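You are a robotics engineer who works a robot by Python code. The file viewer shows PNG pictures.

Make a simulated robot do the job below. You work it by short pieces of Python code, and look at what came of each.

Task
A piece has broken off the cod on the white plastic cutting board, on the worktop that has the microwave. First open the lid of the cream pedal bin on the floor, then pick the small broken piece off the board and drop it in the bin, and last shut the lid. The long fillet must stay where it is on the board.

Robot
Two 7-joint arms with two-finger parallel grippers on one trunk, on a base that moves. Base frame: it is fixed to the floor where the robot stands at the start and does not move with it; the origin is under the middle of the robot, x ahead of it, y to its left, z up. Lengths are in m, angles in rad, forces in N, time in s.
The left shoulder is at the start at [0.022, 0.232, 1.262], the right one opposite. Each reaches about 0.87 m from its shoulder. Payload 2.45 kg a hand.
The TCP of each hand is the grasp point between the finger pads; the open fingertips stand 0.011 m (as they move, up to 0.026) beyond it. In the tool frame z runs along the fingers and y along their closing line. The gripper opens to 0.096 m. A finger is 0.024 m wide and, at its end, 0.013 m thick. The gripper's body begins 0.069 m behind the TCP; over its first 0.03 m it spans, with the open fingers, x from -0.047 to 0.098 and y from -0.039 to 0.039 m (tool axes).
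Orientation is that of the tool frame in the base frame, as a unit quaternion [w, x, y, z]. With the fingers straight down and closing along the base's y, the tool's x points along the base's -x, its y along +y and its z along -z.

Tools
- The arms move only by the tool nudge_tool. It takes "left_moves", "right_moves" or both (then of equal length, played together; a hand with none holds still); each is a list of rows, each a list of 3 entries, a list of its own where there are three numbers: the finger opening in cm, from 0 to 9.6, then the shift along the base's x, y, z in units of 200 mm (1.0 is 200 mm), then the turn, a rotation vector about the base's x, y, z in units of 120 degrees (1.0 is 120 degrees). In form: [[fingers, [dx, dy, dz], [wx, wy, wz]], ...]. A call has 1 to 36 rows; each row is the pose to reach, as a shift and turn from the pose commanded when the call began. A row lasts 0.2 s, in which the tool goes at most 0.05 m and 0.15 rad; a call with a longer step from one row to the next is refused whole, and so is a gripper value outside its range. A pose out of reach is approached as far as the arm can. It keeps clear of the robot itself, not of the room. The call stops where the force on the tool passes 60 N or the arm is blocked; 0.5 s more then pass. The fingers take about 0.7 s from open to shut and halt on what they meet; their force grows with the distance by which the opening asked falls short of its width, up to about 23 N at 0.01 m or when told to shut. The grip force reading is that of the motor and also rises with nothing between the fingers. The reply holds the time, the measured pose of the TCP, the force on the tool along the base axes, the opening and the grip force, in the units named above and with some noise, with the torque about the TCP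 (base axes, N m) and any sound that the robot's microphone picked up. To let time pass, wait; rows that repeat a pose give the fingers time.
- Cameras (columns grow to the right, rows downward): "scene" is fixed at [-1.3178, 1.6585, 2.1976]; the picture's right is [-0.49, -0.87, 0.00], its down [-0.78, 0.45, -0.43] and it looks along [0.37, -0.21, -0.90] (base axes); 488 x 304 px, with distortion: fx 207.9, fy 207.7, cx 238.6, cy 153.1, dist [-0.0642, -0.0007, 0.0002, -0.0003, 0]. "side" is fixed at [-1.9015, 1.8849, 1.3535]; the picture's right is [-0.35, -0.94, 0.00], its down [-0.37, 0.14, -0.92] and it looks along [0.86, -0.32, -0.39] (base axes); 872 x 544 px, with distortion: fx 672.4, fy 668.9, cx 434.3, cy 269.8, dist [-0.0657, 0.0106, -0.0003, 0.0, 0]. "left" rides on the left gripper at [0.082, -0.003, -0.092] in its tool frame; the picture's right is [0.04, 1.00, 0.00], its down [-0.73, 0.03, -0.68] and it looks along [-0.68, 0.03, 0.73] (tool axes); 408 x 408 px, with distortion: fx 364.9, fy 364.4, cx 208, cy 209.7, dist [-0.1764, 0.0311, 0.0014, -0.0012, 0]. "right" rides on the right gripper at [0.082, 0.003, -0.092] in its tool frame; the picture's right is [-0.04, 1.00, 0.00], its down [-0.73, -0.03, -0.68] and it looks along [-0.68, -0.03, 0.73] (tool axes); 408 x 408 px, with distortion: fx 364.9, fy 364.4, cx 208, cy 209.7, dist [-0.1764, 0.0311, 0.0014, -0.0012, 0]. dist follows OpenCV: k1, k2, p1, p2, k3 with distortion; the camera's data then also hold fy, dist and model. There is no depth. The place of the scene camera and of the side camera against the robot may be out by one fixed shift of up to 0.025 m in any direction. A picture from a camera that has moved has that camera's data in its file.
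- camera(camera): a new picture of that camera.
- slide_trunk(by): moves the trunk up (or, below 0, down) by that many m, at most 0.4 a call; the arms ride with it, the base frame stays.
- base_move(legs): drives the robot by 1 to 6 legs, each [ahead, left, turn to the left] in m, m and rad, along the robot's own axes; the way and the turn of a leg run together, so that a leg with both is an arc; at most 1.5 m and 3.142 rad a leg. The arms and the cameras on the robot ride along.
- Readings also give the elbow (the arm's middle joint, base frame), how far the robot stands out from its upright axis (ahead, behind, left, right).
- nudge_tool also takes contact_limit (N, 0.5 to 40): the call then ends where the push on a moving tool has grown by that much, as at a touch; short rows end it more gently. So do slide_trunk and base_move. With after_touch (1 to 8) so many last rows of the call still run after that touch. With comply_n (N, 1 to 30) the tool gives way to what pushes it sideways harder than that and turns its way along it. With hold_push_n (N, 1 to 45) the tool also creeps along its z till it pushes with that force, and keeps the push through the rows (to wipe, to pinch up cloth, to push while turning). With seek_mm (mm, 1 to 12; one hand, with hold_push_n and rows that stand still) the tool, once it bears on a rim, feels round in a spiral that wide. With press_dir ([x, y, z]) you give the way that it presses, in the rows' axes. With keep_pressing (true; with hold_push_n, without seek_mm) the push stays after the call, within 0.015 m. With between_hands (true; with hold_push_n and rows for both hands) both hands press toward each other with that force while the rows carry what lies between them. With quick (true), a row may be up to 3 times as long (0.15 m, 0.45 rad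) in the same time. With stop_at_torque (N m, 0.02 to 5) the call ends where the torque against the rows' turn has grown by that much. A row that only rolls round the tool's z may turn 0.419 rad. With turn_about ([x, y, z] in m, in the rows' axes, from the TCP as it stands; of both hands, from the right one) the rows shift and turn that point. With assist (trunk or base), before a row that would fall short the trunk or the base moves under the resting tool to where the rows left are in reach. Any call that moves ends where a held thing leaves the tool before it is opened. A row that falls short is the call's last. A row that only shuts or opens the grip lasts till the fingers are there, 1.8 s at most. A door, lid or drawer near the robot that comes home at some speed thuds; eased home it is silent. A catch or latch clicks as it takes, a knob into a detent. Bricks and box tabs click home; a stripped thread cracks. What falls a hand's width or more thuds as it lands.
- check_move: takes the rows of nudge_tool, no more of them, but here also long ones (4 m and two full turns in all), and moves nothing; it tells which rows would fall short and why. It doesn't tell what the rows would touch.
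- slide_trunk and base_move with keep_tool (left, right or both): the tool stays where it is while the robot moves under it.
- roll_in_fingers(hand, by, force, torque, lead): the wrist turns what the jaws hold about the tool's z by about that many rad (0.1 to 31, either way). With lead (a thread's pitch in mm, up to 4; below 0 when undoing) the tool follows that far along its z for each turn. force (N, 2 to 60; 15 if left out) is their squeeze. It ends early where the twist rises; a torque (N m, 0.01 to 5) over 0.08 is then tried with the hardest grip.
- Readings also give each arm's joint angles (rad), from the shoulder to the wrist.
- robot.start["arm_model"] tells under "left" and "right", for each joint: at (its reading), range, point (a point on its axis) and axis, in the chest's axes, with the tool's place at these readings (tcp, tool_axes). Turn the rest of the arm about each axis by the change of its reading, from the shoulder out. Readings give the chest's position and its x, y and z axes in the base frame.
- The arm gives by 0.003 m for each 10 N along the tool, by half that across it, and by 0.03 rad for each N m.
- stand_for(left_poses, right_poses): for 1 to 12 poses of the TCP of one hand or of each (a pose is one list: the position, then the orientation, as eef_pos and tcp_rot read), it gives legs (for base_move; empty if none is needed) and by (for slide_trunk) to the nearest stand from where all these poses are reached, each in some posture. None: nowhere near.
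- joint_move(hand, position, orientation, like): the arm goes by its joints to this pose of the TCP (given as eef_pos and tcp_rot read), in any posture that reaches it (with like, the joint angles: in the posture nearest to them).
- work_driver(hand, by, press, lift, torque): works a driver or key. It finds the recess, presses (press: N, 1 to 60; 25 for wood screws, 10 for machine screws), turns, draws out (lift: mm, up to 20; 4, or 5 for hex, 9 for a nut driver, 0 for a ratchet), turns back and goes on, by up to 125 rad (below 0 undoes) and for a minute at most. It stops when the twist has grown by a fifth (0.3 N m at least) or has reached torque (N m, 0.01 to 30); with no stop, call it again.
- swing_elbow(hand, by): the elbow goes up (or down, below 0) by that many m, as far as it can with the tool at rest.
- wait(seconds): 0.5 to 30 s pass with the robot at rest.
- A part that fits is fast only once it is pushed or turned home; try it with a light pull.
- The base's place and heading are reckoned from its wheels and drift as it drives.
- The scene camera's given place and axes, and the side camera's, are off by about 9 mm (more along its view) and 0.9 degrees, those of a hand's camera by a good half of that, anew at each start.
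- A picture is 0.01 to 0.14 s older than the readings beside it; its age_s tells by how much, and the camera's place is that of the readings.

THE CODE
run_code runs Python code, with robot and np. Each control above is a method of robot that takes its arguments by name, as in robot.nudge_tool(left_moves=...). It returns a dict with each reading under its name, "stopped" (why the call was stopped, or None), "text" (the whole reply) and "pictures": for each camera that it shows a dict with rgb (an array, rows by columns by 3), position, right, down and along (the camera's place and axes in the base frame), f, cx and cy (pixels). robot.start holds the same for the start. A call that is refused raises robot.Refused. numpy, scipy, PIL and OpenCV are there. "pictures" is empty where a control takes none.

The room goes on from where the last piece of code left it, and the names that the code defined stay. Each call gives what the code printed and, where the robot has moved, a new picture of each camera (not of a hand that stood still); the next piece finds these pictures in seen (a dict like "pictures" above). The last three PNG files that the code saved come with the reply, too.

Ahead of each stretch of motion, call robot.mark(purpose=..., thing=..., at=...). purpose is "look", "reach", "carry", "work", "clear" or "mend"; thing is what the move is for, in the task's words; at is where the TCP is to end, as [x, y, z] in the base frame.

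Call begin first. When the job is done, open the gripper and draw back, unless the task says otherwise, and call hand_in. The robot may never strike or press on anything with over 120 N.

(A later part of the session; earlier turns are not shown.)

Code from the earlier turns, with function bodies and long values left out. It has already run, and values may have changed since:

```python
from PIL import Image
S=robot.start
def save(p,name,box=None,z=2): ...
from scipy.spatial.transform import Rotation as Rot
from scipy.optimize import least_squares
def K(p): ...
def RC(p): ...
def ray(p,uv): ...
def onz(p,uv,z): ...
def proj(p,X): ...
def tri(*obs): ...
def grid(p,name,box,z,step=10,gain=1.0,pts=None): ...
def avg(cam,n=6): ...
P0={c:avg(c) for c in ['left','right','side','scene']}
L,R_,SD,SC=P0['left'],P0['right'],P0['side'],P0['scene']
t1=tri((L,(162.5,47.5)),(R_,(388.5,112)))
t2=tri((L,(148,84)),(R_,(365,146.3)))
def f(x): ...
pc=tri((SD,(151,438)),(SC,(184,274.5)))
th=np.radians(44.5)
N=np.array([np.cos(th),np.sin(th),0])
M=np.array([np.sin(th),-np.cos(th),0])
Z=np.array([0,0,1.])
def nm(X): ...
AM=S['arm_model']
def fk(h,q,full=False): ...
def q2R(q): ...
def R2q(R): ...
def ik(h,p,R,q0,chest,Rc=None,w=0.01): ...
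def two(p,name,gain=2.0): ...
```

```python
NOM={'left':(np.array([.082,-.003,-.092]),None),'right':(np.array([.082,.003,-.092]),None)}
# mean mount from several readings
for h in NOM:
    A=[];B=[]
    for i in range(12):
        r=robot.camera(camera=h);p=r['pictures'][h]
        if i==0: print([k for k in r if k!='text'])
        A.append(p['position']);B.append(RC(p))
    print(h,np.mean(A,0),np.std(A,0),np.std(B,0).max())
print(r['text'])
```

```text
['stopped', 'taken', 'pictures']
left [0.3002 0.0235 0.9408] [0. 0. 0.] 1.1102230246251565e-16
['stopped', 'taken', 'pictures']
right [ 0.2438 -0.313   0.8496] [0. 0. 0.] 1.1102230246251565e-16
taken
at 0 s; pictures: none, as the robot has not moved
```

```python
C=np.array([.475,-.1875,.354]);fa=np.radians(68);F=np.array([np.cos(fa),np.sin(fa),0]);A_=np.array([np.sin(fa),-np.cos(fa),0])
H=C-.125*F
def Rside(psi,opt,pitch=0):
    z=np.array([np.cos(psi),np.sin(psi),0]);x=opt*np.array([np.sin(psi),-np.cos(psi),0]);z=z*np.cos(pitch)-Z*np.sin(pitch);return np.array([x,np.cross(z,x),z]).T
G=C+.137*F-.022*A_
for opt,psi in((1,-48),(-1,-30)):
  for dz in(-.42,-.36):
    ch=np.array(S['chest position'])+[0,0,dz];R0=Rside(np.radians(psi),opt)
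    q=np.array(AM['left']['at']);ps=np.array(S['left_eef_pos'])+[0,0,dz];Rs=q2R(S['left_tcp_rot']);rv=Rot.from_matrix(R0@Rs.T).as_rotvec()
    for s in np.linspace(.1,1,10): q,e,J=ik('left',ps+(G-ps)*s,Rot.from_rotvec(rv*s).as_matrix()@Rs,q,ch)
    print('opt',opt,dz,np.degrees(np.linalg.norm(rv)))
    for a in range(0,111,10):
        Ra=Rot.from_rotvec(A_*np.radians(a)).as_matrix();p=H+Ra@(G-H)
        q,e,J=ik('left',p,Ra@R0,q,ch)
        if a%30==0 or a==110: print(a,p.round(3),q.round(2),round(e,4),'elb',J[3].round(2),round(J[3]@N,2),'wr',J[5].round(2),round(J[5]@N,2))
```

```text
opt 1 -0.42 97.41744112619914
0 [ 0.506 -0.052  0.354] [ 0.15 -0.23 -0.02  0.97  1.81 -0.79 -0.65] 0.0 elb [0.1  0.15 0.52] 0.18 wr [0.37 0.1  0.35] 0.33
30 [ 0.493 -0.085  0.485] [-0.04 -0.34 -0.19  1.68  0.74 -0.73 -0.03] 0.0005 elb [0.04 0.11 0.52] 0.1 wr [0.35 0.06 0.53] 0.29
60 [ 0.457 -0.174  0.581] [ 0.03 -0.38 -0.63  1.85 -0.2  -0.9   0.44] 0.0004 elb [0.05 0.09 0.53] 0.1 wr [ 0.3  -0.06  0.66] 0.17
90 [ 0.408 -0.295  0.616] [ 0.67 -0.38 -1.32  1.52 -0.39 -1.43  1.03] 0.0017 elb [0.22 0.08 0.6 ] 0.21 wr [ 0.24 -0.22  0.71] 0.01
110 [ 0.374 -0.378  0.6  ] [ 0.84 -0.38 -1.57  1.46 -0.3  -1.47  1.01] 0.0847 elb [0.25 0.08 0.63] 0.23 wr [ 0.21 -0.24  0.67] -0.02
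opt 1 -0.36 97.41744112619914
0 [ 0.506 -0.052  0.354] [ 0.4  -0.23  0.17  0.35  1.97 -0.97 -1.08] 0.0006 elb [0.18 0.16 0.6 ] 0.24 wr [0.37 0.1  0.35] 0.33
30 [ 0.493 -0.085  0.485] [-0.02 -0.33 -0.14  1.49  0.95 -0.64 -0.29] 0.0007 elb [0.04 0.12 0.58] 0.11 wr [0.35 0.06 0.53] 0.29
60 [ 0.457 -0.174  0.581] [-0.05 -0.38 -0.57  1.74 -0.15 -0.72  0.35] 0.0006 elb [0.03 0.09 0.59] 0.08 wr [ 0.3  -0.06  0.66] 0.17
90 [ 0.408 -0.295  0.616] [ 0.47 -0.38 -1.26  1.42 -0.57 -1.24  1.  ] 0.0013 elb [0.17 0.08 0.63] 0.17 wr [ 0.24 -0.22  0.71] 0.01
110 [ 0.374 -0.378  0.6  ] [ 0.68 -0.38 -1.57  1.35 -0.45 -1.37  1.02] 0.0803 elb [0.21 0.08 0.66] 0.21 wr [ 0.2  -0.24  0.68] -0.03
opt -1 -0.42 138.66540801498576
0 [ 0.506 -0.052  0.354] [ 0.79  0.14 -2.02  1.04 -1.19 -1.06  0.93] 0.0 elb [0.25 0.25 0.59] 0.36 wr [0.33 0.05 0.35] 0.27
30 [ 0.493 -0.085  0.485] [ 1.07  0.24 -2.04  1.62 -0.75 -1.17 -0.01] 0.0003 elb [0.31 0.29 0.66] 0.42 wr [0.31 0.01 0.5 ] 0.23
60 [ 0.457 -0.174  0.581] [ 1.28 -0.01 -2.02  1.76 -0.33 -1.43 -0.7 ] 0.0002 elb [0.35 0.2  0.73] 0.39 wr [ 0.27 -0.08  0.61] 0.14
90 [ 0.408 -0.295  0.616] [ 1.22 -0.38 -1.91  1.48 -0.19 -1.54 -1.35] 0.0007 elb [0.31 0.08 0.72] 0.27 wr [ 0.22 -0.22  0.64] 0.0
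110 [ 0.374 -0.378  0.6  ] [ 0.67 -0.38 -1.57  1.38 -0.73 -1.27 -2.1 ] 0.0592 elb [0.21 0.08 0.6 ] 0.2 wr [ 0.19 -0.24  0.62] -0.03
opt -1 -0.36 138.66540801498576
0 [ 0.506 -0.052  0.354] [ 0.65 -0.06 -2.11  0.53 -1.29 -1.05  1.25] 0.0001 elb [0.21 0.18 0.62] 0.28 wr [0.33 0.05 0.35] 0.27
30 [ 0.493 -0.085  0.485] [ 0.97  0.18 -2.08  1.41 -0.85 -1.14  0.12] 0.0003 elb [0.29 0.27 0.69] 0.4 wr [0.31 0.01 0.5 ] 0.23
60 [ 0.457 -0.174  0.581] [ 1.16 -0.03 -2.08  1.62 -0.44 -1.37 -0.63] 0.0002 elb [0.33 0.19 0.75] 0.37 wr [ 0.27 -0.08  0.61] 0.14
90 [ 0.408 -0.295  0.616] [ 1.07 -0.38 -1.97  1.35 -0.32 -1.46 -1.32] 0.0007 elb [0.28 0.08 0.74] 0.26 wr [ 0.22 -0.22  0.64] 0.0
110 [ 0.374 -0.378  0.6  ] [ 0.56 -0.38 -1.57  1.24 -0.86 -1.17 -2.01] 0.0582 elb [0.18 0.08 0.64] 0.18 wr [ 0.19 -0.24  0.63] -0.04
at 0 s; pictures: none, as the robot has not moved
```

```python
def Rz(a): return Rot.from_rotvec([0,0,a]).as_matrix()
Rc0=np.array(S['chest axes']).T
R0=Rside(np.radians(-48),1)
for (n0,m0,hd,dz) in [(-.1,0,-30,-.38),(-.12,0,-40,-.38),(-.14,-.03,-35,-.40),(-.14,0.0,-45,-.38),(-.1,-.03,-45,-.38)]:
    b=n0*N+m0*M;Rb=Rz(np.radians(hd));ch=b+Rb@np.array(S['chest position'])+[0,0,dz];Rc=Rb@Rc0
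    q=np.array(AM['left']['at']);ps=b+Rb@np.array(S['left_eef_pos'])+[0,0,dz];Rs=Rb@q2R(S['left_tcp_rot']);rv=Rot.from_matrix(R0@Rs.T).as_rotvec()
    pr=b+Rb@np.array(S['right_eef_pos'])+[0,0,dz]
    print((n0,m0,hd,dz),'base',b,'left tcp',ps,'dist to bin',np.linalg.norm((ps-C)[:2]).round(3),'right',pr,'turn',np.degrees(np.linalg.norm(rv)).round())
    for s in np.linspace(.1,1,10): q,e,J=ik('left',ps+(G-ps)*s,Rot.from_rotvec(rv*s).as_matrix()@Rs,q,ch,Rc)
    for a in range(0,111,10):
        Ra=Rot.from_rotvec(A_*np.radians(a)).as_matrix();p=H+Ra@(G-H)
        q,e,J=ik('left',p,Ra@R0,q,ch,Rc)
        if a%30==0 or a==110: print('  ',a,q.round(2),round(e,4),'elb',J[3].round(2),round(J[3]@N,2),'wr-wr',np.linalg.norm(J[5]-pr-[0,0,.21]).round(2))
```

```text
(-0.1, 0, -30, -0.38) base [-0.0713 -0.0701  0.    ] left tcp [ 0.2719 -0.2384  0.4684] dist to bin 0.209 right [ 0.0503 -0.5055  0.3786] turn 110.0
   0 [ 0.04  0.04  0.42  0.99  2.09 -0.89 -0.71] 0.0 elb [0.11 0.12 0.54] 0.17 wr-wr 0.72
   30 [-0.16 -0.01  0.27  1.8   1.1  -0.59 -0.01] 0.0009 elb [0.04 0.14 0.54] 0.13 wr-wr 0.64
   60 [-0.07 -0.37  0.12  2.13  0.11 -0.89  0.07] 0.0003 elb [0.01 0.01 0.56] 0.01 wr-wr 0.51
   90 [ 0.06 -0.38 -0.39  1.94 -0.77 -1.05  0.36] 0.0003 elb [ 0.03 -0.02  0.57] 0.01 wr-wr 0.36
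   110 [ 0.26 -0.38 -0.64  1.55 -1.06 -1.25  0.53] 0.0003 elb [ 0.08 -0.06  0.59] 0.02 wr-wr 0.24
(-0.12, 0, -40, -0.38) base [-0.0856 -0.0841  0.    ] left tcp [ 0.2232 -0.3095  0.4684] dist to bin 0.28 right [-0.0415 -0.534   0.3786] turn 116.0
   0 [-0.02  0.71 -0.69  1.05  0.84  0.86  1.56] 0.0 elb [0.23 0.23 0.61] 0.32 wr-wr 0.79
   30 [-0.4   0.48  0.09  1.86  0.75 -0.11  0.82] 0.0009 elb [0.11 0.26 0.59] 0.26 wr-wr 0.71
   60 [-0.18  0.12  0.04  2.24 -0.   -0.87  0.71] 0.0003 elb [0.08 0.14 0.54] 0.15 wr-wr 0.59
   90 [ 0.08 -0.11 -0.35  2.09 -0.68 -1.23  0.52] 0.0002 elb [0.09 0.01 0.55] 0.07 wr-wr 0.43
   110 [ 0.24 -0.24 -0.54  1.73 -1.01 -1.33  0.51] 0.0002 elb [ 0.1  -0.06  0.57] 0.03 wr-wr 0.32
(-0.14, -0.03, -35, -0.4) base [-0.1209 -0.0767 -0.    ] left tcp [ 0.2063 -0.2744  0.4484] dist to bin 0.282 right [-0.0377 -0.5211  0.3586] turn 113.0
   0 [ 0.07  0.11  0.51  0.99  2.07 -0.88 -0.63] 0.0 elb [0.1  0.12 0.53] 0.15 wr-wr 0.77
   30 [-0.11  0.09  0.36  1.78  1.1  -0.61  0.09] 0.0009 elb [0.04 0.14 0.52] 0.13 wr-wr 0.7
   60 [ 0.04 -0.2   0.2   2.12  0.14 -0.97  0.23] 0.0002 elb [0.03 0.03 0.53] 0.04 wr-wr 0.58
   90 [ 0.16 -0.38 -0.19  1.97 -0.66 -1.07  0.23] 0.0002 elb [ 0.02 -0.05  0.55] -0.02 wr-wr 0.43
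   110 [ 0.3  -0.38 -0.43  1.62 -1.03 -1.19  0.39] 0.0002 elb [ 0.04 -0.08  0.57] -0.02 wr-wr 0.32
(-0.14, 0.0, -45, -0.38) base [-0.0999 -0.0981  0.    ] left tcp [ 0.1881 -0.3496  0.4684] dist to bin 0.33 right [-0.0951 -0.5502  0.3786] turn 118.0
   0 [-0.14  0.73 -0.55  1.04  0.81  0.9   1.61] 0.0 elb [0.22 0.21 0.61] 0.31 wr-wr 0.83
   30 [-0.51  0.53  0.18  1.86  0.78 -0.04  0.87] 0.0008 elb [0.12 0.26 0.61] 0.27 wr-wr 0.76
   60 [-0.27  0.19  0.16  2.27  0.05 -0.84  0.76] 0.0003 elb [0.08 0.14 0.55] 0.16 wr-wr 0.63
   90 [ 0.05 -0.02 -0.27  2.17 -0.63 -1.26  0.54] 0.0002 elb [0.1  0.01 0.54] 0.08 wr-wr 0.48
   110 [ 0.21 -0.14 -0.48  1.84 -0.97 -1.37  0.49] 0.0002 elb [ 0.1  -0.06  0.56] 0.03 wr-wr 0.37
(-0.1, -0.03, -45, -0.38) base [-0.0924 -0.0487 -0.    ] left tcp [ 0.1956 -0.3001  0.4684] dist to bin 0.301 right [-0.0876 -0.5007  0.3786] turn 118.0
   0 [-0.1   0.66 -0.53  1.08  0.8   0.82  1.53] 0.0 elb [0.22 0.24 0.6 ] 0.33 wr-wr 0.79
   30 [-0.4   0.39  0.16  1.87  0.61 -0.15  0.89] 0.0006 elb [0.11 0.26 0.58] 0.27 wr-wr 0.71
   60 [-0.16  0.09  0.07  2.22 -0.08 -0.88  0.75] 0.0003 elb [0.09 0.14 0.54] 0.16 wr-wr 0.59
   90 [ 0.13 -0.13 -0.3   2.04 -0.72 -1.24  0.56] 0.0002 elb [0.1  0.01 0.55] 0.08 wr-wr 0.44
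   110 [ 0.3  -0.24 -0.47  1.66 -1.03 -1.34  0.54] 0.0002 elb [ 0.11 -0.05  0.57] 0.04 wr-wr 0.34
at 0 s; pictures: none, as the robot has not moved
```

```python
st=S
def brief(r):
    global st; st=r
    print('stopped:',r['stopped'])
    for k in ['t','left_eef_pos','left_tcp_rot','left_ft_force','left_ft_torque','left_finger_gap','left_grasp_force','left_joint angles','left_elbow','right_eef_pos','trunk travel left (down, up)','robot x, y, heading','stands out','chest position']:
        if k in r: print(' ',k,r[k])
    ex=[k for k in r if k not in S]
    for k in ex: print('  extra',k,r[k])
def leg(cur,tgt):
    d=Rz(-cur[2])[:2,:2]@(np.array(tgt[:2])-np.array(cur[:2]));t=tgt[2]-cur[2]
    if abs(t)>1e-4: d=np.linalg.solve(np.array([[np.sin(t),-(1-np.cos(t))],[1-np.cos(t),np.sin(t)]])/t,d)
    return [float(d[0]),float(d[1]),float(t)]
b=-.11*N-.02*M; BIN_STAND=[b[0],b[1],np.radians(-30)]
robot.mark(purpose='reach',thing='lid of the cream pedal bin',at=G.tolist())
r=robot.base_move(legs=[leg(S['robot x, y, heading'],BIN_STAND)]);brief(r);print(BIN_STAND)
S1=r;P1={c:avg(c) for c in ['left','right','side']}
```

```text
stopped: None
  t 2.4
  left_eef_pos [0.2537, -0.2308, 0.8486]
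  left_tcp_rot [0.0, 0.262, 0.965, 0.003]
  left_ft_force [0.7, 0.6, -0.4]
  left_ft_torque [0.01, 0.01, -0.03]
  left_finger_gap 0.0963
  left_grasp_force 0.1
  left_joint angles [0.426, 0.126, -0.785, 1.794, 0.41, -1.983, 0.888]
  left_elbow [0.1942, 0.0676, 0.9587]
  right_eef_pos [0.0312, -0.497, 0.7577]
  trunk travel left (down, up) [-0.429, 0.138]
  robot x, y, heading [-0.0867, -0.0569, -0.526]
  stands out [0.435, 0.311, 0.32, 0.591]
  chest position [-0.0846, -0.0648, 1.2602]
[np.float64(-0.09247573469295699), np.float64(-0.06283501008989997), np.float64(-0.5235987755982988)]
at 2 s; pictures: scene, right, left, side
```

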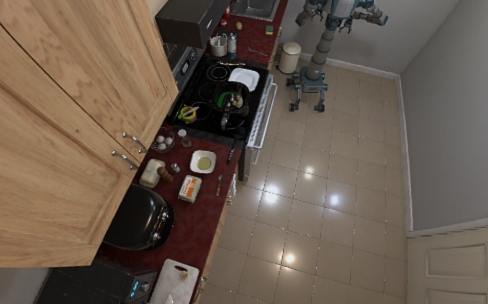

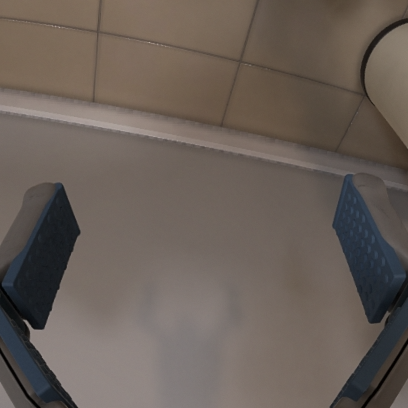

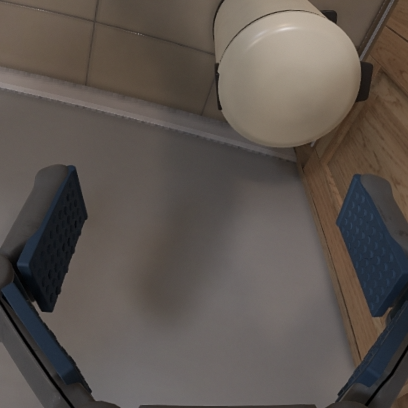

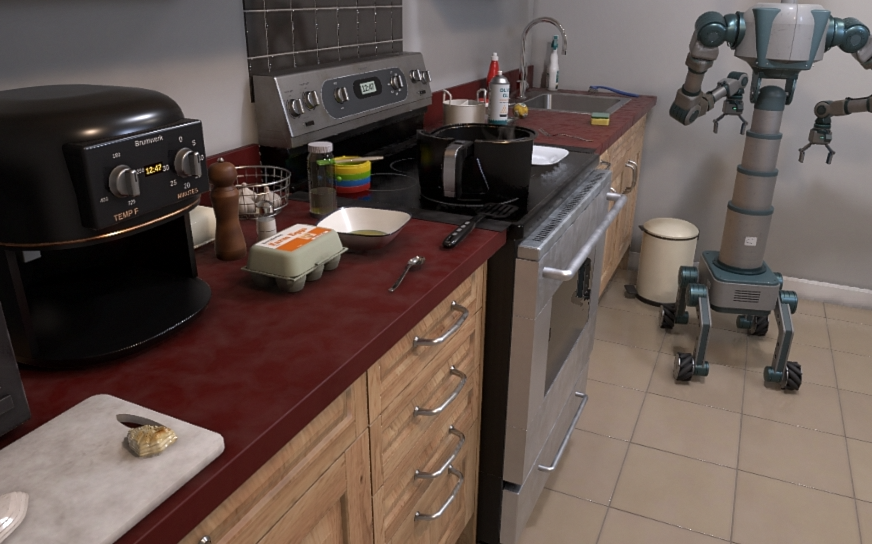

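```python
robot.mark(purpose='reach',thing='lid of the cream pedal bin',at=G.tolist())
r=robot.slide_trunk(by=-0.38);brief(r)
S2=r;P2={c:avg(c) for c in ['left','side']}
grid(P1['left'],'a.png',(200,0,400,160),5,gain=1.6,pts=[t1[0],t2[0],H])
grid(P2['left'],'b.png',(0,0,408,408),2.5,20,gain=1.5,pts=[t1[0],t2[0],H])
grid(P1['side'],'c.png',(615,205,715,315),9,gain=1.3)
```

```text
stopped: None
  t 7.7
  left_eef_pos [0.2539, -0.23, 0.4701]
  left_tcp_rot [-0.001, 0.26, 0.966, 0.004]
  left_ft_force [0.9, 0.3, -0.2]
  left_ft_torque [0.0, -0.01, -0.03]
  left_finger_gap 0.0963
  left_grasp_force 0.0
  left_joint angles [0.866, 0.267, -1.011, 2.077, 0.524, -2.018, 1.203]
  left_elbow [0.2838, 0.0637, 0.5678]
  right_eef_pos [0.0324, -0.4958, 0.3797]
  trunk travel left (down, up) [-0.049, 0.518]
  robot x, y, heading [-0.0865, -0.0568, -0.526]
  stands out [0.448, 0.31, 0.369, 0.602]
  chest position [-0.0036, -0.1118, 0.8807]
at 8 s; pictures: scene, right, left, side, a.png, b.png, c.png
```

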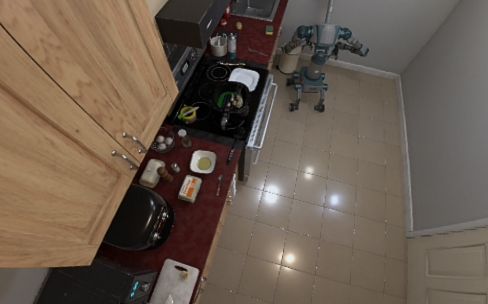

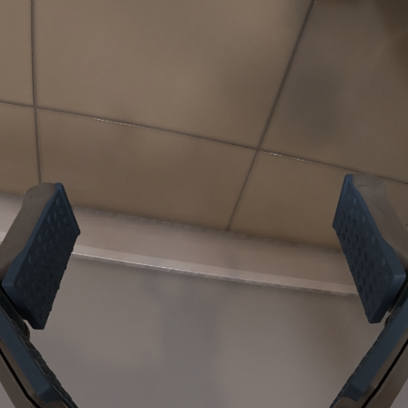

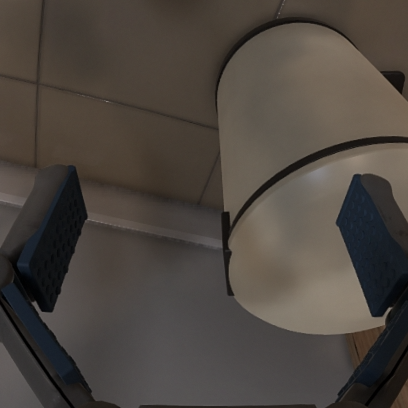

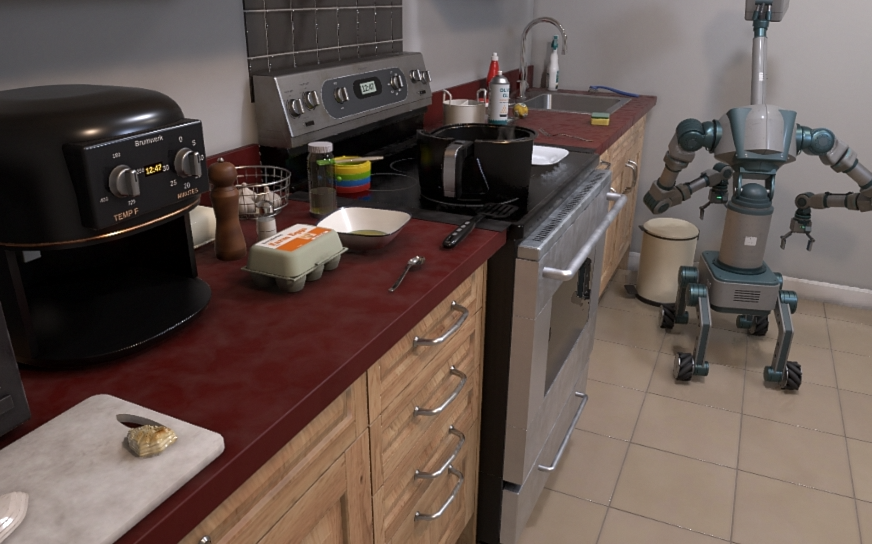

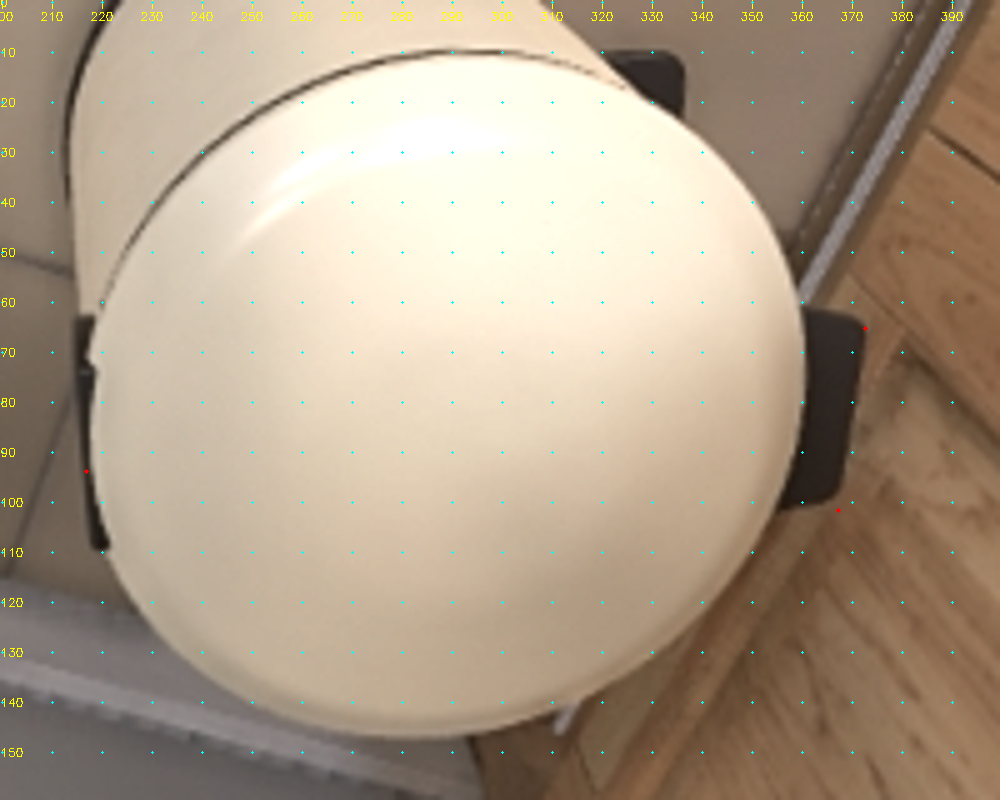

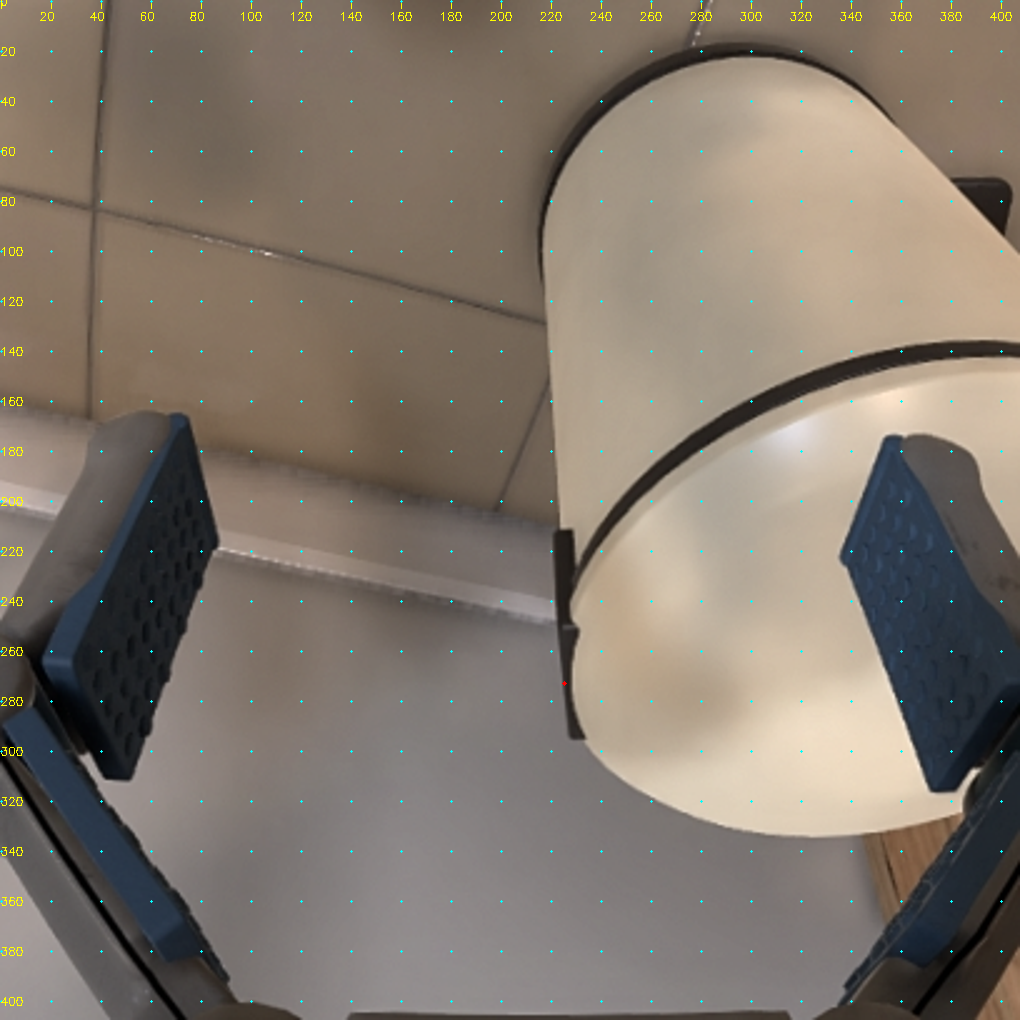

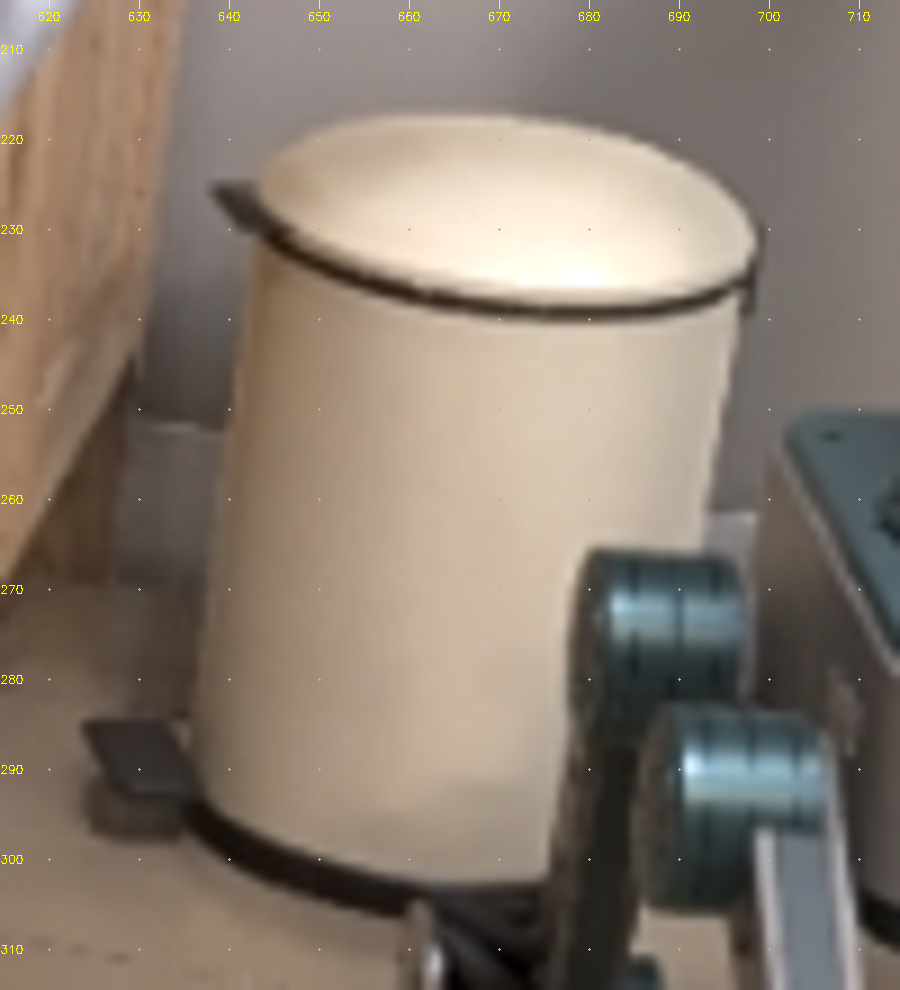

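```python
print(S2['chest axes'])
grid(P2['left'],'a.png',(200,195,270,305),9,5,gain=2.0)
grid(P1['left'],'b.png',(200,50,250,120),12,5,gain=2.0)
grid(R_,'c.png',(200,25,250,100),12,5,gain=2.0)
```

```text
[[0.7668, -0.4475, -0.4603], [0.5049, 0.8632, 0.002], [0.3964, -0.2339, 0.8878]]
at 8 s; pictures: a.png, b.png, c.png
```

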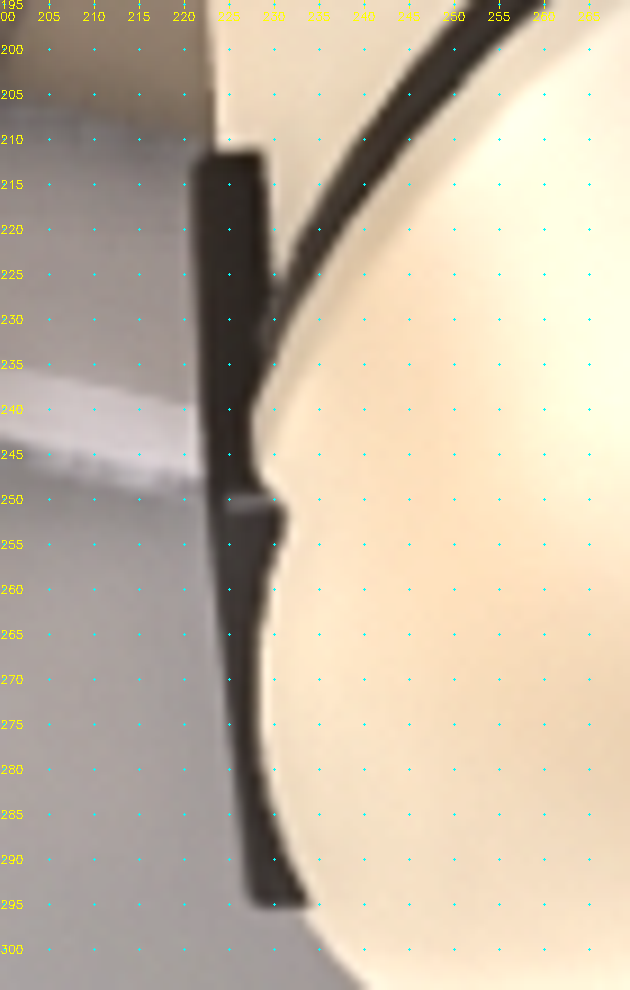

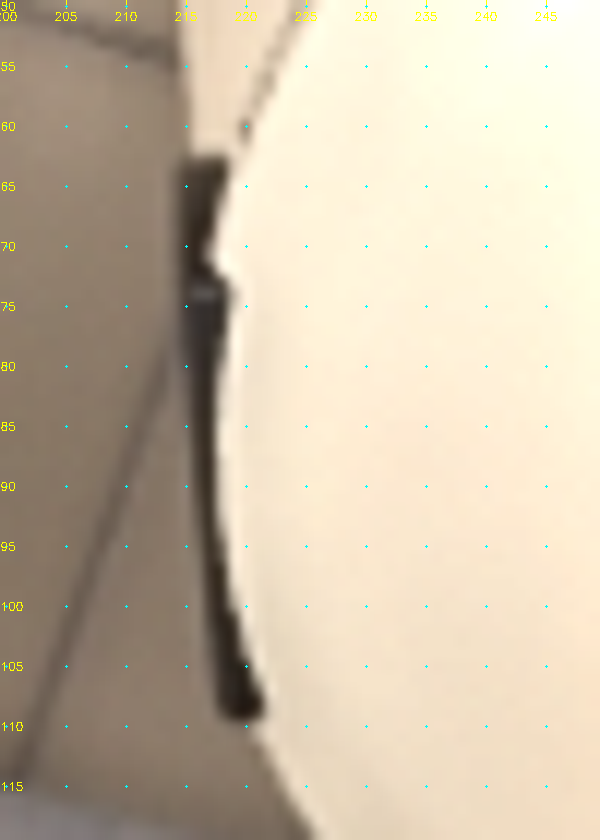

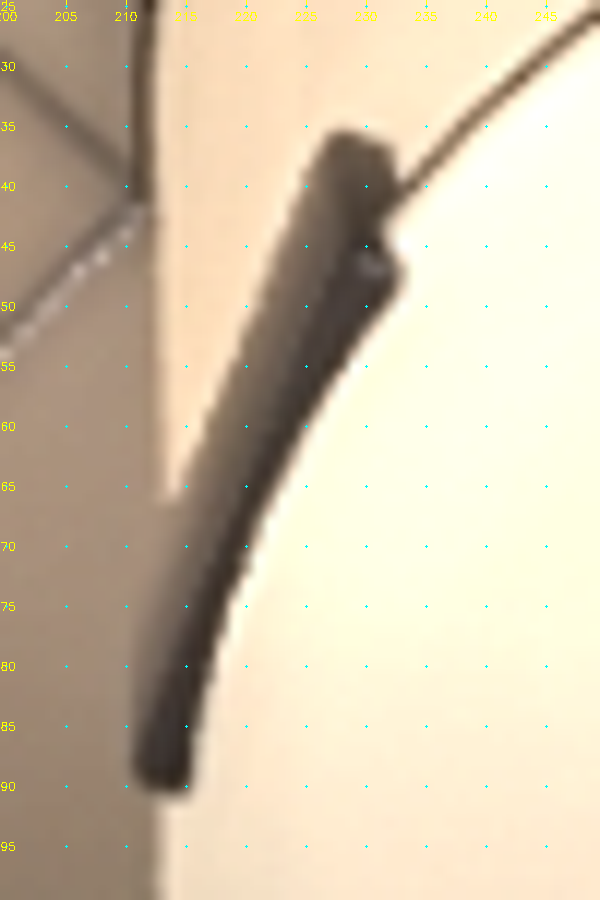

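```python
def corr(p,c,drift=None):
    q=dict(p);R=RC(p);pos=np.array(p['position'])+R@c[:3];R=R@Rot.from_rotvec(c[3:6]).as_matrix()
    if drift is not None: D=Rz(drift[2]);pos=D@pos+[drift[0],drift[1],0];R=D@R
    q['position']=pos;q['right'],q['down'],q['along']=R.T;return q
def toolcam(h):
    s=1 if h=='left' else -1
    p=dict(P0[h]);p['position']=np.array([.082,-.003*s,-.092])
    R=np.array([[.04*s,.9992,0],[-.7322,.0293*s,-.6805],[-.68,.0272*s,.7328]]).T
    R=Rot.from_matrix(R).as_matrix();p['right'],p['down'],p['along']=R.T;return p
FT={'left':[(75,165),(87.3,218),(352.5,173.7),(335.5,224),(29.5,265),(52,312),(402,272),(372,316.5)],'right':[(61.5,182.5),(80.2,232.5),(345,173.7),(332,226.5),(13,285),(44,329),(393.5,276.5),(369,323)]}
names=dict(cx=.475,cy=-.1875,an=fa,r=.125,zl=.35,rb=.12,hf=-.127,hw=.035,ht=.36,hb=.33,tf=.143,tw=.035,tz=.357,fz=.011,fw=.012,fb=-.026)
V={'L0':(L,'left',True),'R0':(R_,'right',True),'L1':(P1['left'],'left',False),'L2':(P2['left'],'left',False)}
PT=[('L0','tn',(162.5,47.5)),('L0','tfar',(148,84)),('R0','tn',(388.5,112)),('R0','tfar',(365,146.3)),('L1','tn',(373,63)),('L1','tfar',(367.5,100)),
('L2','hnt',(223,250.5)),('L2','hft',(227,295.5)),('L2','hnb',(220.5,211.5)),('L1','hnt',(214.7,74)),('L1','hft',(217.7,109.5)),('L1','hnb',(214.3,62.5)),('R0','hnb',(227,34.7)),('R0','hnt',(228,45.5)),('R0','hft',(211,90.5))]
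RIM={'L2':[(230,233.5),(235,223.3),(245,209.5),(255,199),(280,178.5),(300,166.5),(340,149.5),(380,142.5),(400,142.2)],'L1':[(230,41),(240,30),(250,22.5),(270,13),(290,10.2),(310,12.3)],'R0':[(235,39.5),(240,34.2),(260,19.8),(280,11.3),(300,8.2),(320,9.5)]}
BASE={'L2':[(240,38.5),(260,25),(280,18),(300,16.5),(320,21),(340,32),(215,90),(220,65)]}
EXTRA=[]
def unpack(x):
    n=len(names);b=dict(zip(names,x[:n]));c={'left':x[n:n+6],'right':x[n+6:n+12]};d=x[n+12:n+15];pp=x[n+15:].reshape(-1,6)
    cams={k:corr(v[0],c[v[1]]+pp[i],d if v[2] else None) for i,(k,v) in enumerate(V.items())}
    return b,c,d,pp,cams
def bp(b,f,a,z): return np.array([b['cx']+f*np.cos(b['an'])+a*np.sin(b['an']),b['cy']+f*np.sin(b['an'])-a*np.cos(b['an']),z])
def model(b): return dict(tn=bp(b,b['tf'],-b['tw'],b['tz']),tfar=bp(b,b['tf'],b['tw'],b['tz']),hnt=bp(b,b['hf'],-b['hw'],b['ht']),hft=bp(b,b['hf'],b['hw'],b['ht']),hnb=bp(b,b['hf'],-b['hw'],b['hb']))
def res(x):
    b,c,d,pp,cams=unpack(x);r=[];m=model(b)
    for h in c:
        r+=list(c[h][:3]/.004)+list(c[h][3:]/.006)
        pts=[[sx*b['fw'],sy*.0481,z] for z in(b['fz'],b['fb']) for sy in(-1,1) for sx in(1,-1)]
        r+=list((proj(corr(toolcam(h),c[h]),pts)-FT[h]).ravel()/1.5)
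    r+=[(b['fz']-.011)/.001,(b['fw']-.012)/.001]+list(d/[.003,.003,.005])+list((pp/np.array([.0007]*3+[.003]*3)).ravel())
    for v,k,uv in PT: r+=list((proj(cams[v],m[k])[0]-uv)/.8)
    for D,z,rr in((RIM,b['zl'],b['r']),(BASE,0,b['rb'])):
        for v in D:
            for uv in D[v]: r.append((np.linalg.norm(onz(cams[v],uv,z)[:2]-[b['cx'],b['cy']])-rr)/.0015)
    r+=list((onz(cams['L1'],(95,22),0)-onz(cams['L2'],(37.5,83.3),0))[:2]/.004)
    for fn in EXTRA: r+=list(fn(b,cams))
    return np.array(r)
def fit():
    global B,CC,CAMS
    x0=np.r_[list(names.values()),np.zeros(15+6*len(V))]
    s=least_squares(res,x0,x_scale=.01,loss='soft_l1');B,CC,d,pp,CAMS=unpack(s.x)
    sd=np.sqrt(np.diag(np.linalg.inv(s.jac.T@s.jac)))
    print({k:(round(float(v),4),round(float(e),4)) for (k,v),e in zip(B.items(),sd)},np.degrees(B['an']));print(CC,d,'rms',np.sqrt(np.mean(s.fun**2)),np.abs(s.fun).max())
fit()
```

```text
{'cx': (0.4653, 0.0032), 'cy': (-0.1885, 0.0018), 'an': (1.1786, 0.0079), 'r': (0.1242, 0.0014), 'zl': (0.3492, 0.0034), 'rb': (0.1232, 0.0018), 'hf': (-0.1227, 0.0013), 'hw': (0.0335, 0.0006), 'ht': (0.3577, 0.0022), 'hb': (0.3095, 0.0028), 'tf': (0.1441, 0.0022), 'tw': (0.034, 0.0007), 'tz': (0.3537, 0.0047), 'fz': (0.0104, 0.0012), 'fw': (0.0117, 0.0003), 'fb': (-0.0321, 0.0013)} 67.52901924524576
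{'left': array([-0.0029, -0.0043,  0.0023,  0.0002,  0.0013,  0.0015]), 'right': array([ 0.0015, -0.006 ,  0.0041,  0.0132,  0.0026, -0.0002])} [-0.0009  0.0003 -0.0018] rms 0.6385560862875558 2.196654093368359
at 8 s; pictures: none, as the robot has not moved
```

```python
def setbin():
    global C,F,A_,H,G,R0
    C=np.array([B['cx'],B['cy'],0]);F=np.array([np.cos(B['an']),np.sin(B['an']),0]);A_=np.array([F[1],-F[0],0])
    H=C-.121*F+Z*(B['zl']+.001)
    R0=Rside(B['an']-np.pi/2-np.radians(20),1)
    G=C+(B['r']+.0035)*F-.008*A_+Z*(B['tz']-.003)-.012*R0[:,0]-.025*R0[:,2]
setbin()
def cur(h='left'): return np.array(st[h+'_eef_pos']),q2R(st[h+'_tcp_rot'])
def rows_of(poses,h='left',ref=None):
    p0,Rs=cur(h) if ref is None else ref
    return [[float(g),((p-p0)/.2).tolist(),(Rot.from_matrix(R@Rs.T).as_rotvec()/np.radians(120)).tolist()] for g,p,R in poses]
def bez(P,s):
    P=[np.array(p,float) for p in P]
    while len(P)>1: P=[a+(b-a)*s for a,b in zip(P[:-1],P[1:])]
    return P[0]
def slerp(Ra,Rb,s): return Rot.from_rotvec(Rot.from_matrix(Rb@Ra.T).as_rotvec()*s).as_matrix()@Ra
def ease(n,k=.25):
    t=(np.arange(n)+.5)/n;v=np.minimum(1,np.minimum(t,1-t)/k+.1);return np.cumsum(v)/v.sum()
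def steps(poses,h='left'):
    p,R=cur(h);a=b=0
    for g,p2,R2 in poses: a=max(a,np.linalg.norm(p2-p));b=max(b,Rot.from_matrix(R2@R.T).magnitude());p,R=p2,R2
    return round(a,3),round(b,3)
HB=np.array([[x,y,z] for x in(-.047,.098) for y in(-.039,.039) for z in(-.069,-.13)]+[[x,y,.02] for x in(-.012,.012) for y in(-.06,.06)])
def sim(poses,h='left',every=2):
    q=np.array(st[h+'_joint angles']);ch=np.array(st['chest position']);Rc=np.array(st['chest axes']).T
    for i,(g,p,R) in enumerate(poses):
        q,e,J=ik(h,p,R,q,ch,Rc);X=HB@R.T+p
        if i%every==0 or i==len(poses)-1: print(i,p.round(3),q.round(2),round(e,3),'elb',J[3].round(2),'n',round(J[3]@N,2),'wr n',round(J[5]@N,2),'hand n',(X@N).max().round(3),'r',np.linalg.norm((X-C)[:,:2],axis=1).min().round(3))
p0,Rs=cur();pre=G-.06*R0[:,2]
poses=[(9.6+(4-9.6)*s,bez([p0,[.29,-.11,.46],pre-.05*R0[:,2]+.01*Z-.02*N,pre],s),slerp(Rs,R0,s)) for s in ease(18)]
print(G,pre,steps(poses));sim(poses)
def arc(a,Gp=None,Rp=None):
    Ra=Rot.from_rotvec(A_*np.radians(a)).as_matrix();return H+Ra@((G if Gp is None else Gp)-H),Ra@(R0 if Rp is None else Rp)
more=[(4,)+arc(a) for a in range(0,111,10)]
sim(poses+more,every=3)
print(robot.check_move(left_moves=rows_of(poses+more))['text'])
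```

```text
[ 0.4964 -0.0416  0.3507] [ 0.4521 -0.0011  0.3507] (np.float64(0.029), 0.138)
0 [ 0.256 -0.225  0.47 ] [ 0.85  0.29 -1.01  2.09  0.52 -1.99  1.21] 0.0 elb [0.29 0.08 0.57] n 0.26 wr n 0.03 hand n 0.086 r 0.152
2 [ 0.265 -0.197  0.465] [ 0.75  0.42 -0.95  2.22  0.47 -1.84  1.24] 0.0 elb [0.28 0.13 0.57] n 0.29 wr n 0.07 hand n 0.114 r 0.144
4 [ 0.287 -0.151  0.452] [ 0.53  0.67 -0.82  2.34  0.4  -1.47  1.29] 0.0 elb [0.26 0.23 0.59] n 0.35 wr n 0.13 hand n 0.178 r 0.152
6 [ 0.316 -0.104  0.433] [ 0.25  0.89 -0.65  2.33  0.31 -0.96  1.4 ] 0.0 elb [0.23 0.32 0.64] n 0.39 wr n 0.2 hand n 0.241 r 0.147
8 [ 0.347 -0.063  0.41 ] [-0.03  0.92 -0.43  2.18  0.21 -0.47  1.51] 0.0 elb [0.19 0.35 0.67] n 0.38 wr n 0.25 hand n 0.295 r 0.127
10 [ 0.38  -0.03   0.388] [-0.15  0.81 -0.28  1.97  0.2  -0.05  1.54] 0.0 elb [0.15 0.35 0.66] n 0.35 wr n 0.29 hand n 0.336 r 0.132
12 [ 0.411 -0.008  0.369] [-0.12  0.69 -0.24  1.72  0.24  0.3   1.57] 0.0 elb [0.13 0.33 0.63] n 0.32 wr n 0.32 hand n 0.36 r 0.147
14 [0.437 0.001 0.355] [-0.02  0.57 -0.24  1.49  0.28  0.57  1.62] 0.0 elb [0.12 0.29 0.6 ] n 0.29 wr n 0.32 hand n 0.367 r 0.159
16 [ 0.45  -0.     0.351] [ 0.04  0.49 -0.24  1.37  0.31  0.7   1.65] 0.0 elb [0.12 0.27 0.58] n 0.27 wr n 0.31 hand n 0.366 r 0.164
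17 [ 0.452 -0.001  0.351] [ 0.06  0.48 -0.24  1.35  0.31  0.72  1.66] 0.0 elb [0.12 0.26 0.58] n 0.27 wr n 0.31 hand n 0.365 r 0.165
0 [ 0.256 -0.225  0.47 ] [ 0.85  0.29 -1.01  2.09  0.52 -1.99  1.21] 0.0 elb [0.29 0.08 0.57] n 0.26 wr n 0.03 hand n 0.086 r 0.152
3 [ 0.275 -0.175  0.46 ] [ 0.66  0.54 -0.9   2.29  0.43 -1.69  1.26] 0.0 elb [0.27 0.18 0.58] n 0.32 wr n 0.1 hand n 0.144 r 0.145
6 [ 0.316 -0.104  0.433] [ 0.25  0.89 -0.65  2.33  0.31 -0.96  1.4 ] 0.0 elb [0.23 0.32 0.64] n 0.39 wr n 0.2 hand n 0.241 r 0.147
9 [ 0.364 -0.046  0.399] [-0.12  0.87 -0.34  2.08  0.19 -0.25  1.53] 0.0 elb [0.17 0.36 0.67] n 0.37 wr n 0.28 hand n 0.317 r 0.126
12 [ 0.411 -0.008  0.369] [-0.12  0.69 -0.24  1.72  0.24  0.3   1.57] 0.0 elb [0.13 0.33 0.63] n 0.32 wr n 0.32 hand n 0.36 r 0.147
15 [0.445 0.001 0.353] [ 0.02  0.52 -0.24  1.42  0.3   0.65  1.64] 0.0 elb [0.12 0.28 0.59] n 0.28 wr n 0.32 hand n 0.366 r 0.163
18 [ 0.496 -0.042  0.351] [ 0.2   0.45 -0.27  1.28  0.3   0.65  1.67] 0.0 elb [0.15 0.23 0.56] n 0.27 wr n 0.31 hand n 0.368 r 0.13
21 [ 0.483 -0.075  0.485] [-0.01  0.38 -0.04  2.01  0.07 -0.08  1.32] 0.0 elb [0.08 0.25 0.58] n 0.24 wr n 0.27 hand n 0.344 r 0.067
24 [ 0.445 -0.166  0.583] [ 0.15  0.19 -0.28  2.36 -0.35 -0.78  0.97] 0.0 elb [0.09 0.17 0.54] n 0.18 wr n 0.16 hand n 0.26 r 0.037
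27 [ 0.394 -0.29   0.619] [ 0.38 -0.13 -0.67  2.17 -0.91 -1.16  0.62] 0.0 elb [0.09 0.03 0.54] n 0.09 wr n 0.0 hand n 0.141 r 0.062
29 [ 0.358 -0.375  0.602] [ 0.51 -0.29 -0.83  1.8  -1.2  -1.28  0.56] 0.0 elb [ 0.1  -0.04  0.55] n 0.04 wr n -0.11 hand n 0.056 r 0.151
every row is in reach
at 8 s; pictures: scene, side
```

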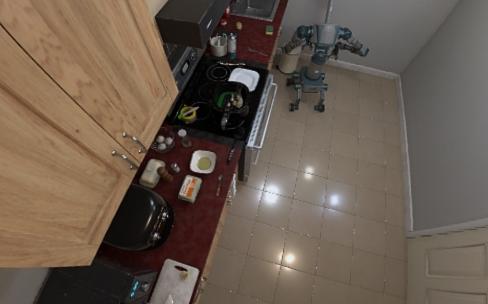

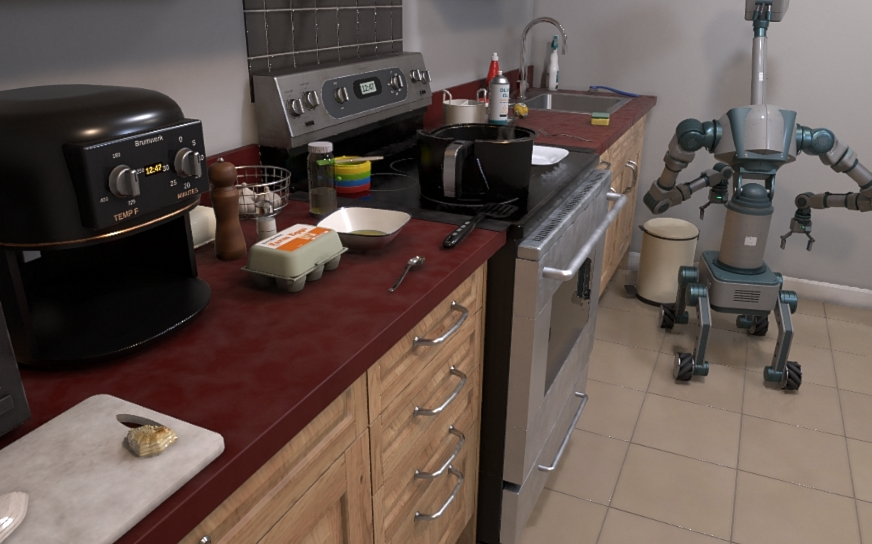

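```python
def fkw(q,h='left'):
    ch=np.array(st['chest position']);Rc=np.array(st['chest axes']).T
    p,R,J=fk(h,q);return Rc@p+ch,Rc@R,J@Rc.T+ch
HB2=np.array([[x,y,z] for x in(-.047,.025,.098) for y in(-.039,0,.039) for z in(-.069,-.13)]+[[x,y,z] for x in(-.012,.012) for y in(-.065,.065) for z in(.012,-.04)])
def bindist(X):
    r=np.linalg.norm((X-C)[:,:2],axis=1)-.127;z=X[:,2]-.385
    return np.where((r>0)&(z>0),np.hypot(r,z),np.maximum(r,z)).min()
def simj(q1,q0=None,n=10):
    q0=np.array(st['left_joint angles']) if q0 is None else q0
    for s in np.linspace(0,1,n+1):
        p,R,J=fkw(q0+(q1-q0)*s);X=HB2@R.T+p
        print('  ',round(s,2),p.round(3),'elb',J[3].round(2),'n',round(J[3]@N,2),'wr',J[5].round(2),round(J[5]@N,2),'hand n',(X@N).max().round(3),'bin',bindist(X).round(3))
ch=np.array(st['chest position']);Rc=np.array(st['chest axes']).T
for g in ([0.06,0.48,-0.24,1.35,0.31,0.72,1.66],[0.15,.6,-.55,1.35,.7,.8,1.5],[0.06,0.3,0.1,1.35,-.1,0.72,1.8]):
    q1,e,J=ik('left',pre,R0,np.array(g),ch,Rc);print(q1.round(2),e);simj(q1)
```

```text
[ 0.06  0.48 -0.24  1.35  0.31  0.73  1.66] 3.5399349666111e-06
   0.0 [ 0.253 -0.227  0.473] elb [0.29 0.07 0.57] n 0.25 wr [ 0.25 -0.23  0.68] 0.02 hand n 0.087 bin 0.087
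   0.1 [ 0.263 -0.257  0.442] elb [0.27 0.09 0.56] n 0.25 wr [ 0.28 -0.22  0.64] 0.04 hand n 0.084 bin 0.054
   0.2 [ 0.283 -0.278  0.415] elb [0.25 0.11 0.55] n 0.25 wr [ 0.3  -0.2   0.61] 0.07 hand n 0.102 bin 0.037
   0.3 [ 0.311 -0.288  0.391] elb [0.23 0.13 0.55] n 0.26 wr [ 0.31 -0.18  0.57] 0.1 hand n 0.124 bin 0.018
   0.4 [ 0.344 -0.283  0.37 ] elb [0.22 0.15 0.55] n 0.26 wr [ 0.32 -0.15  0.53] 0.12 hand n 0.151 bin -0.004
   0.5 [ 0.379 -0.264  0.352] elb [0.2  0.17 0.55] n 0.26 wr [ 0.33 -0.12  0.49] 0.16 hand n 0.182 bin -0.031
   0.6 [ 0.41  -0.23   0.339] elb [0.18 0.19 0.55] n 0.26 wr [ 0.34 -0.08  0.45] 0.19 hand n 0.216 bin -0.068
   0.7 [ 0.436 -0.184  0.331] elb [0.17 0.21 0.55] n 0.26 wr [ 0.33 -0.03  0.42] 0.22 hand n 0.253 bin -0.088
   0.8 [ 0.452 -0.128  0.33 ] elb [0.15 0.23 0.56] n 0.27 wr [0.33 0.02 0.39] 0.25 hand n 0.29 bin -0.063
   0.9 [ 0.458 -0.066  0.337] elb [0.13 0.25 0.57] n 0.27 wr [0.32 0.08 0.37] 0.28 hand n 0.328 bin -0.015
   1.0 [ 0.452 -0.001  0.351] elb [0.12 0.26 0.58] n 0.27 wr [0.3  0.14 0.35] 0.31 hand n 0.365 bin 0.044
[ 0.13  0.63 -0.5   1.35  0.69  0.81  1.43] 5.200753148343799e-05
   0.0 [ 0.253 -0.227  0.473] elb [0.29 0.07 0.57] n 0.25 wr [ 0.25 -0.23  0.68] 0.02 hand n 0.087 bin 0.087
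   0.1 [ 0.254 -0.252  0.438] elb [0.27 0.09 0.56] n 0.26 wr [ 0.27 -0.22  0.64] 0.04 hand n 0.081 bin 0.057
   0.2 [ 0.262 -0.271  0.407] elb [0.26 0.11 0.56] n 0.26 wr [ 0.29 -0.2   0.6 ] 0.07 hand n 0.095 bin 0.053
   0.3 [ 0.279 -0.281  0.382] elb [0.25 0.14 0.55] n 0.27 wr [ 0.3  -0.18  0.56] 0.09 hand n 0.113 bin 0.034
   0.4 [ 0.303 -0.279  0.36 ] elb [0.23 0.16 0.55] n 0.28 wr [ 0.31 -0.15  0.52] 0.12 hand n 0.136 bin -0.0
   0.5 [ 0.333 -0.264  0.342] elb [0.22 0.18 0.56] n 0.28 wr [ 0.32 -0.11  0.48] 0.15 hand n 0.165 bin -0.029
   0.6 [ 0.365 -0.235  0.329] elb [0.21 0.2  0.56] n 0.29 wr [ 0.32 -0.07  0.44] 0.18 hand n 0.198 bin -0.036
   0.7 [ 0.396 -0.192  0.323] elb [0.19 0.23 0.57] n 0.3 wr [ 0.32 -0.02  0.41] 0.21 hand n 0.236 bin -0.055
   0.8 [ 0.423 -0.137  0.323] elb [0.18 0.25 0.58] n 0.3 wr [0.32 0.03 0.39] 0.24 hand n 0.276 bin -0.052
   0.9 [ 0.443 -0.072  0.332] elb [0.17 0.27 0.59] n 0.31 wr [0.31 0.08 0.37] 0.28 hand n 0.321 bin -0.016
   1.0 [ 0.452 -0.001  0.351] elb [0.16 0.29 0.6 ] n 0.32 wr [0.3  0.14 0.35] 0.31 hand n 0.365 bin 0.044
[ 0.03  0.32 -0.01  1.35 -0.09  0.71  1.92] 6.823175970714995e-05
   0.0 [ 0.253 -0.227  0.473] elb [0.29 0.07 0.57] n 0.25 wr [ 0.25 -0.23  0.68] 0.02 hand n 0.087 bin 0.087
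   0.1 [ 0.274 -0.264  0.448] elb [0.27 0.08 0.56] n 0.25 wr [ 0.28 -0.22  0.65] 0.04 hand n 0.087 bin 0.052
   0.2 [ 0.306 -0.288  0.426] elb [0.25 0.1  0.55] n 0.25 wr [ 0.3  -0.21  0.62] 0.07 hand n 0.108 bin 0.022
   0.3 [ 0.347 -0.296  0.406] elb [0.23 0.11 0.55] n 0.24 wr [ 0.32 -0.19  0.58] 0.1 hand n 0.135 bin -0.002
   0.4 [ 0.389 -0.288  0.388] elb [0.21 0.13 0.54] n 0.24 wr [ 0.34 -0.16  0.54] 0.13 hand n 0.165 bin -0.033
   0.5 [ 0.429 -0.263  0.372] elb [0.19 0.15 0.54] n 0.24 wr [ 0.35 -0.12  0.5 ] 0.16 hand n 0.199 bin -0.07
   0.6 [ 0.46  -0.224  0.36 ] elb [0.17 0.16 0.54] n 0.23 wr [ 0.35 -0.08  0.46] 0.19 hand n 0.235 bin -0.088
   0.7 [ 0.479 -0.174  0.35 ] elb [0.15 0.18 0.54] n 0.23 wr [ 0.35 -0.03  0.43] 0.22 hand n 0.27 bin -0.099
   0.8 [ 0.484 -0.118  0.346] elb [0.12 0.2  0.55] n 0.23 wr [0.34 0.02 0.4 ] 0.26 hand n 0.307 bin -0.062
   0.9 [ 0.475 -0.06   0.346] elb [0.1  0.22 0.56] n 0.23 wr [0.32 0.08 0.37] 0.28 hand n 0.34 bin -0.01
   1.0 [ 0.452 -0.001  0.351] elb [0.09 0.23 0.57] n 0.22 wr [0.3  0.14 0.35] 0.31 hand n 0.365 bin 0.044
at 8 s; pictures: none, as the robot has not moved
```

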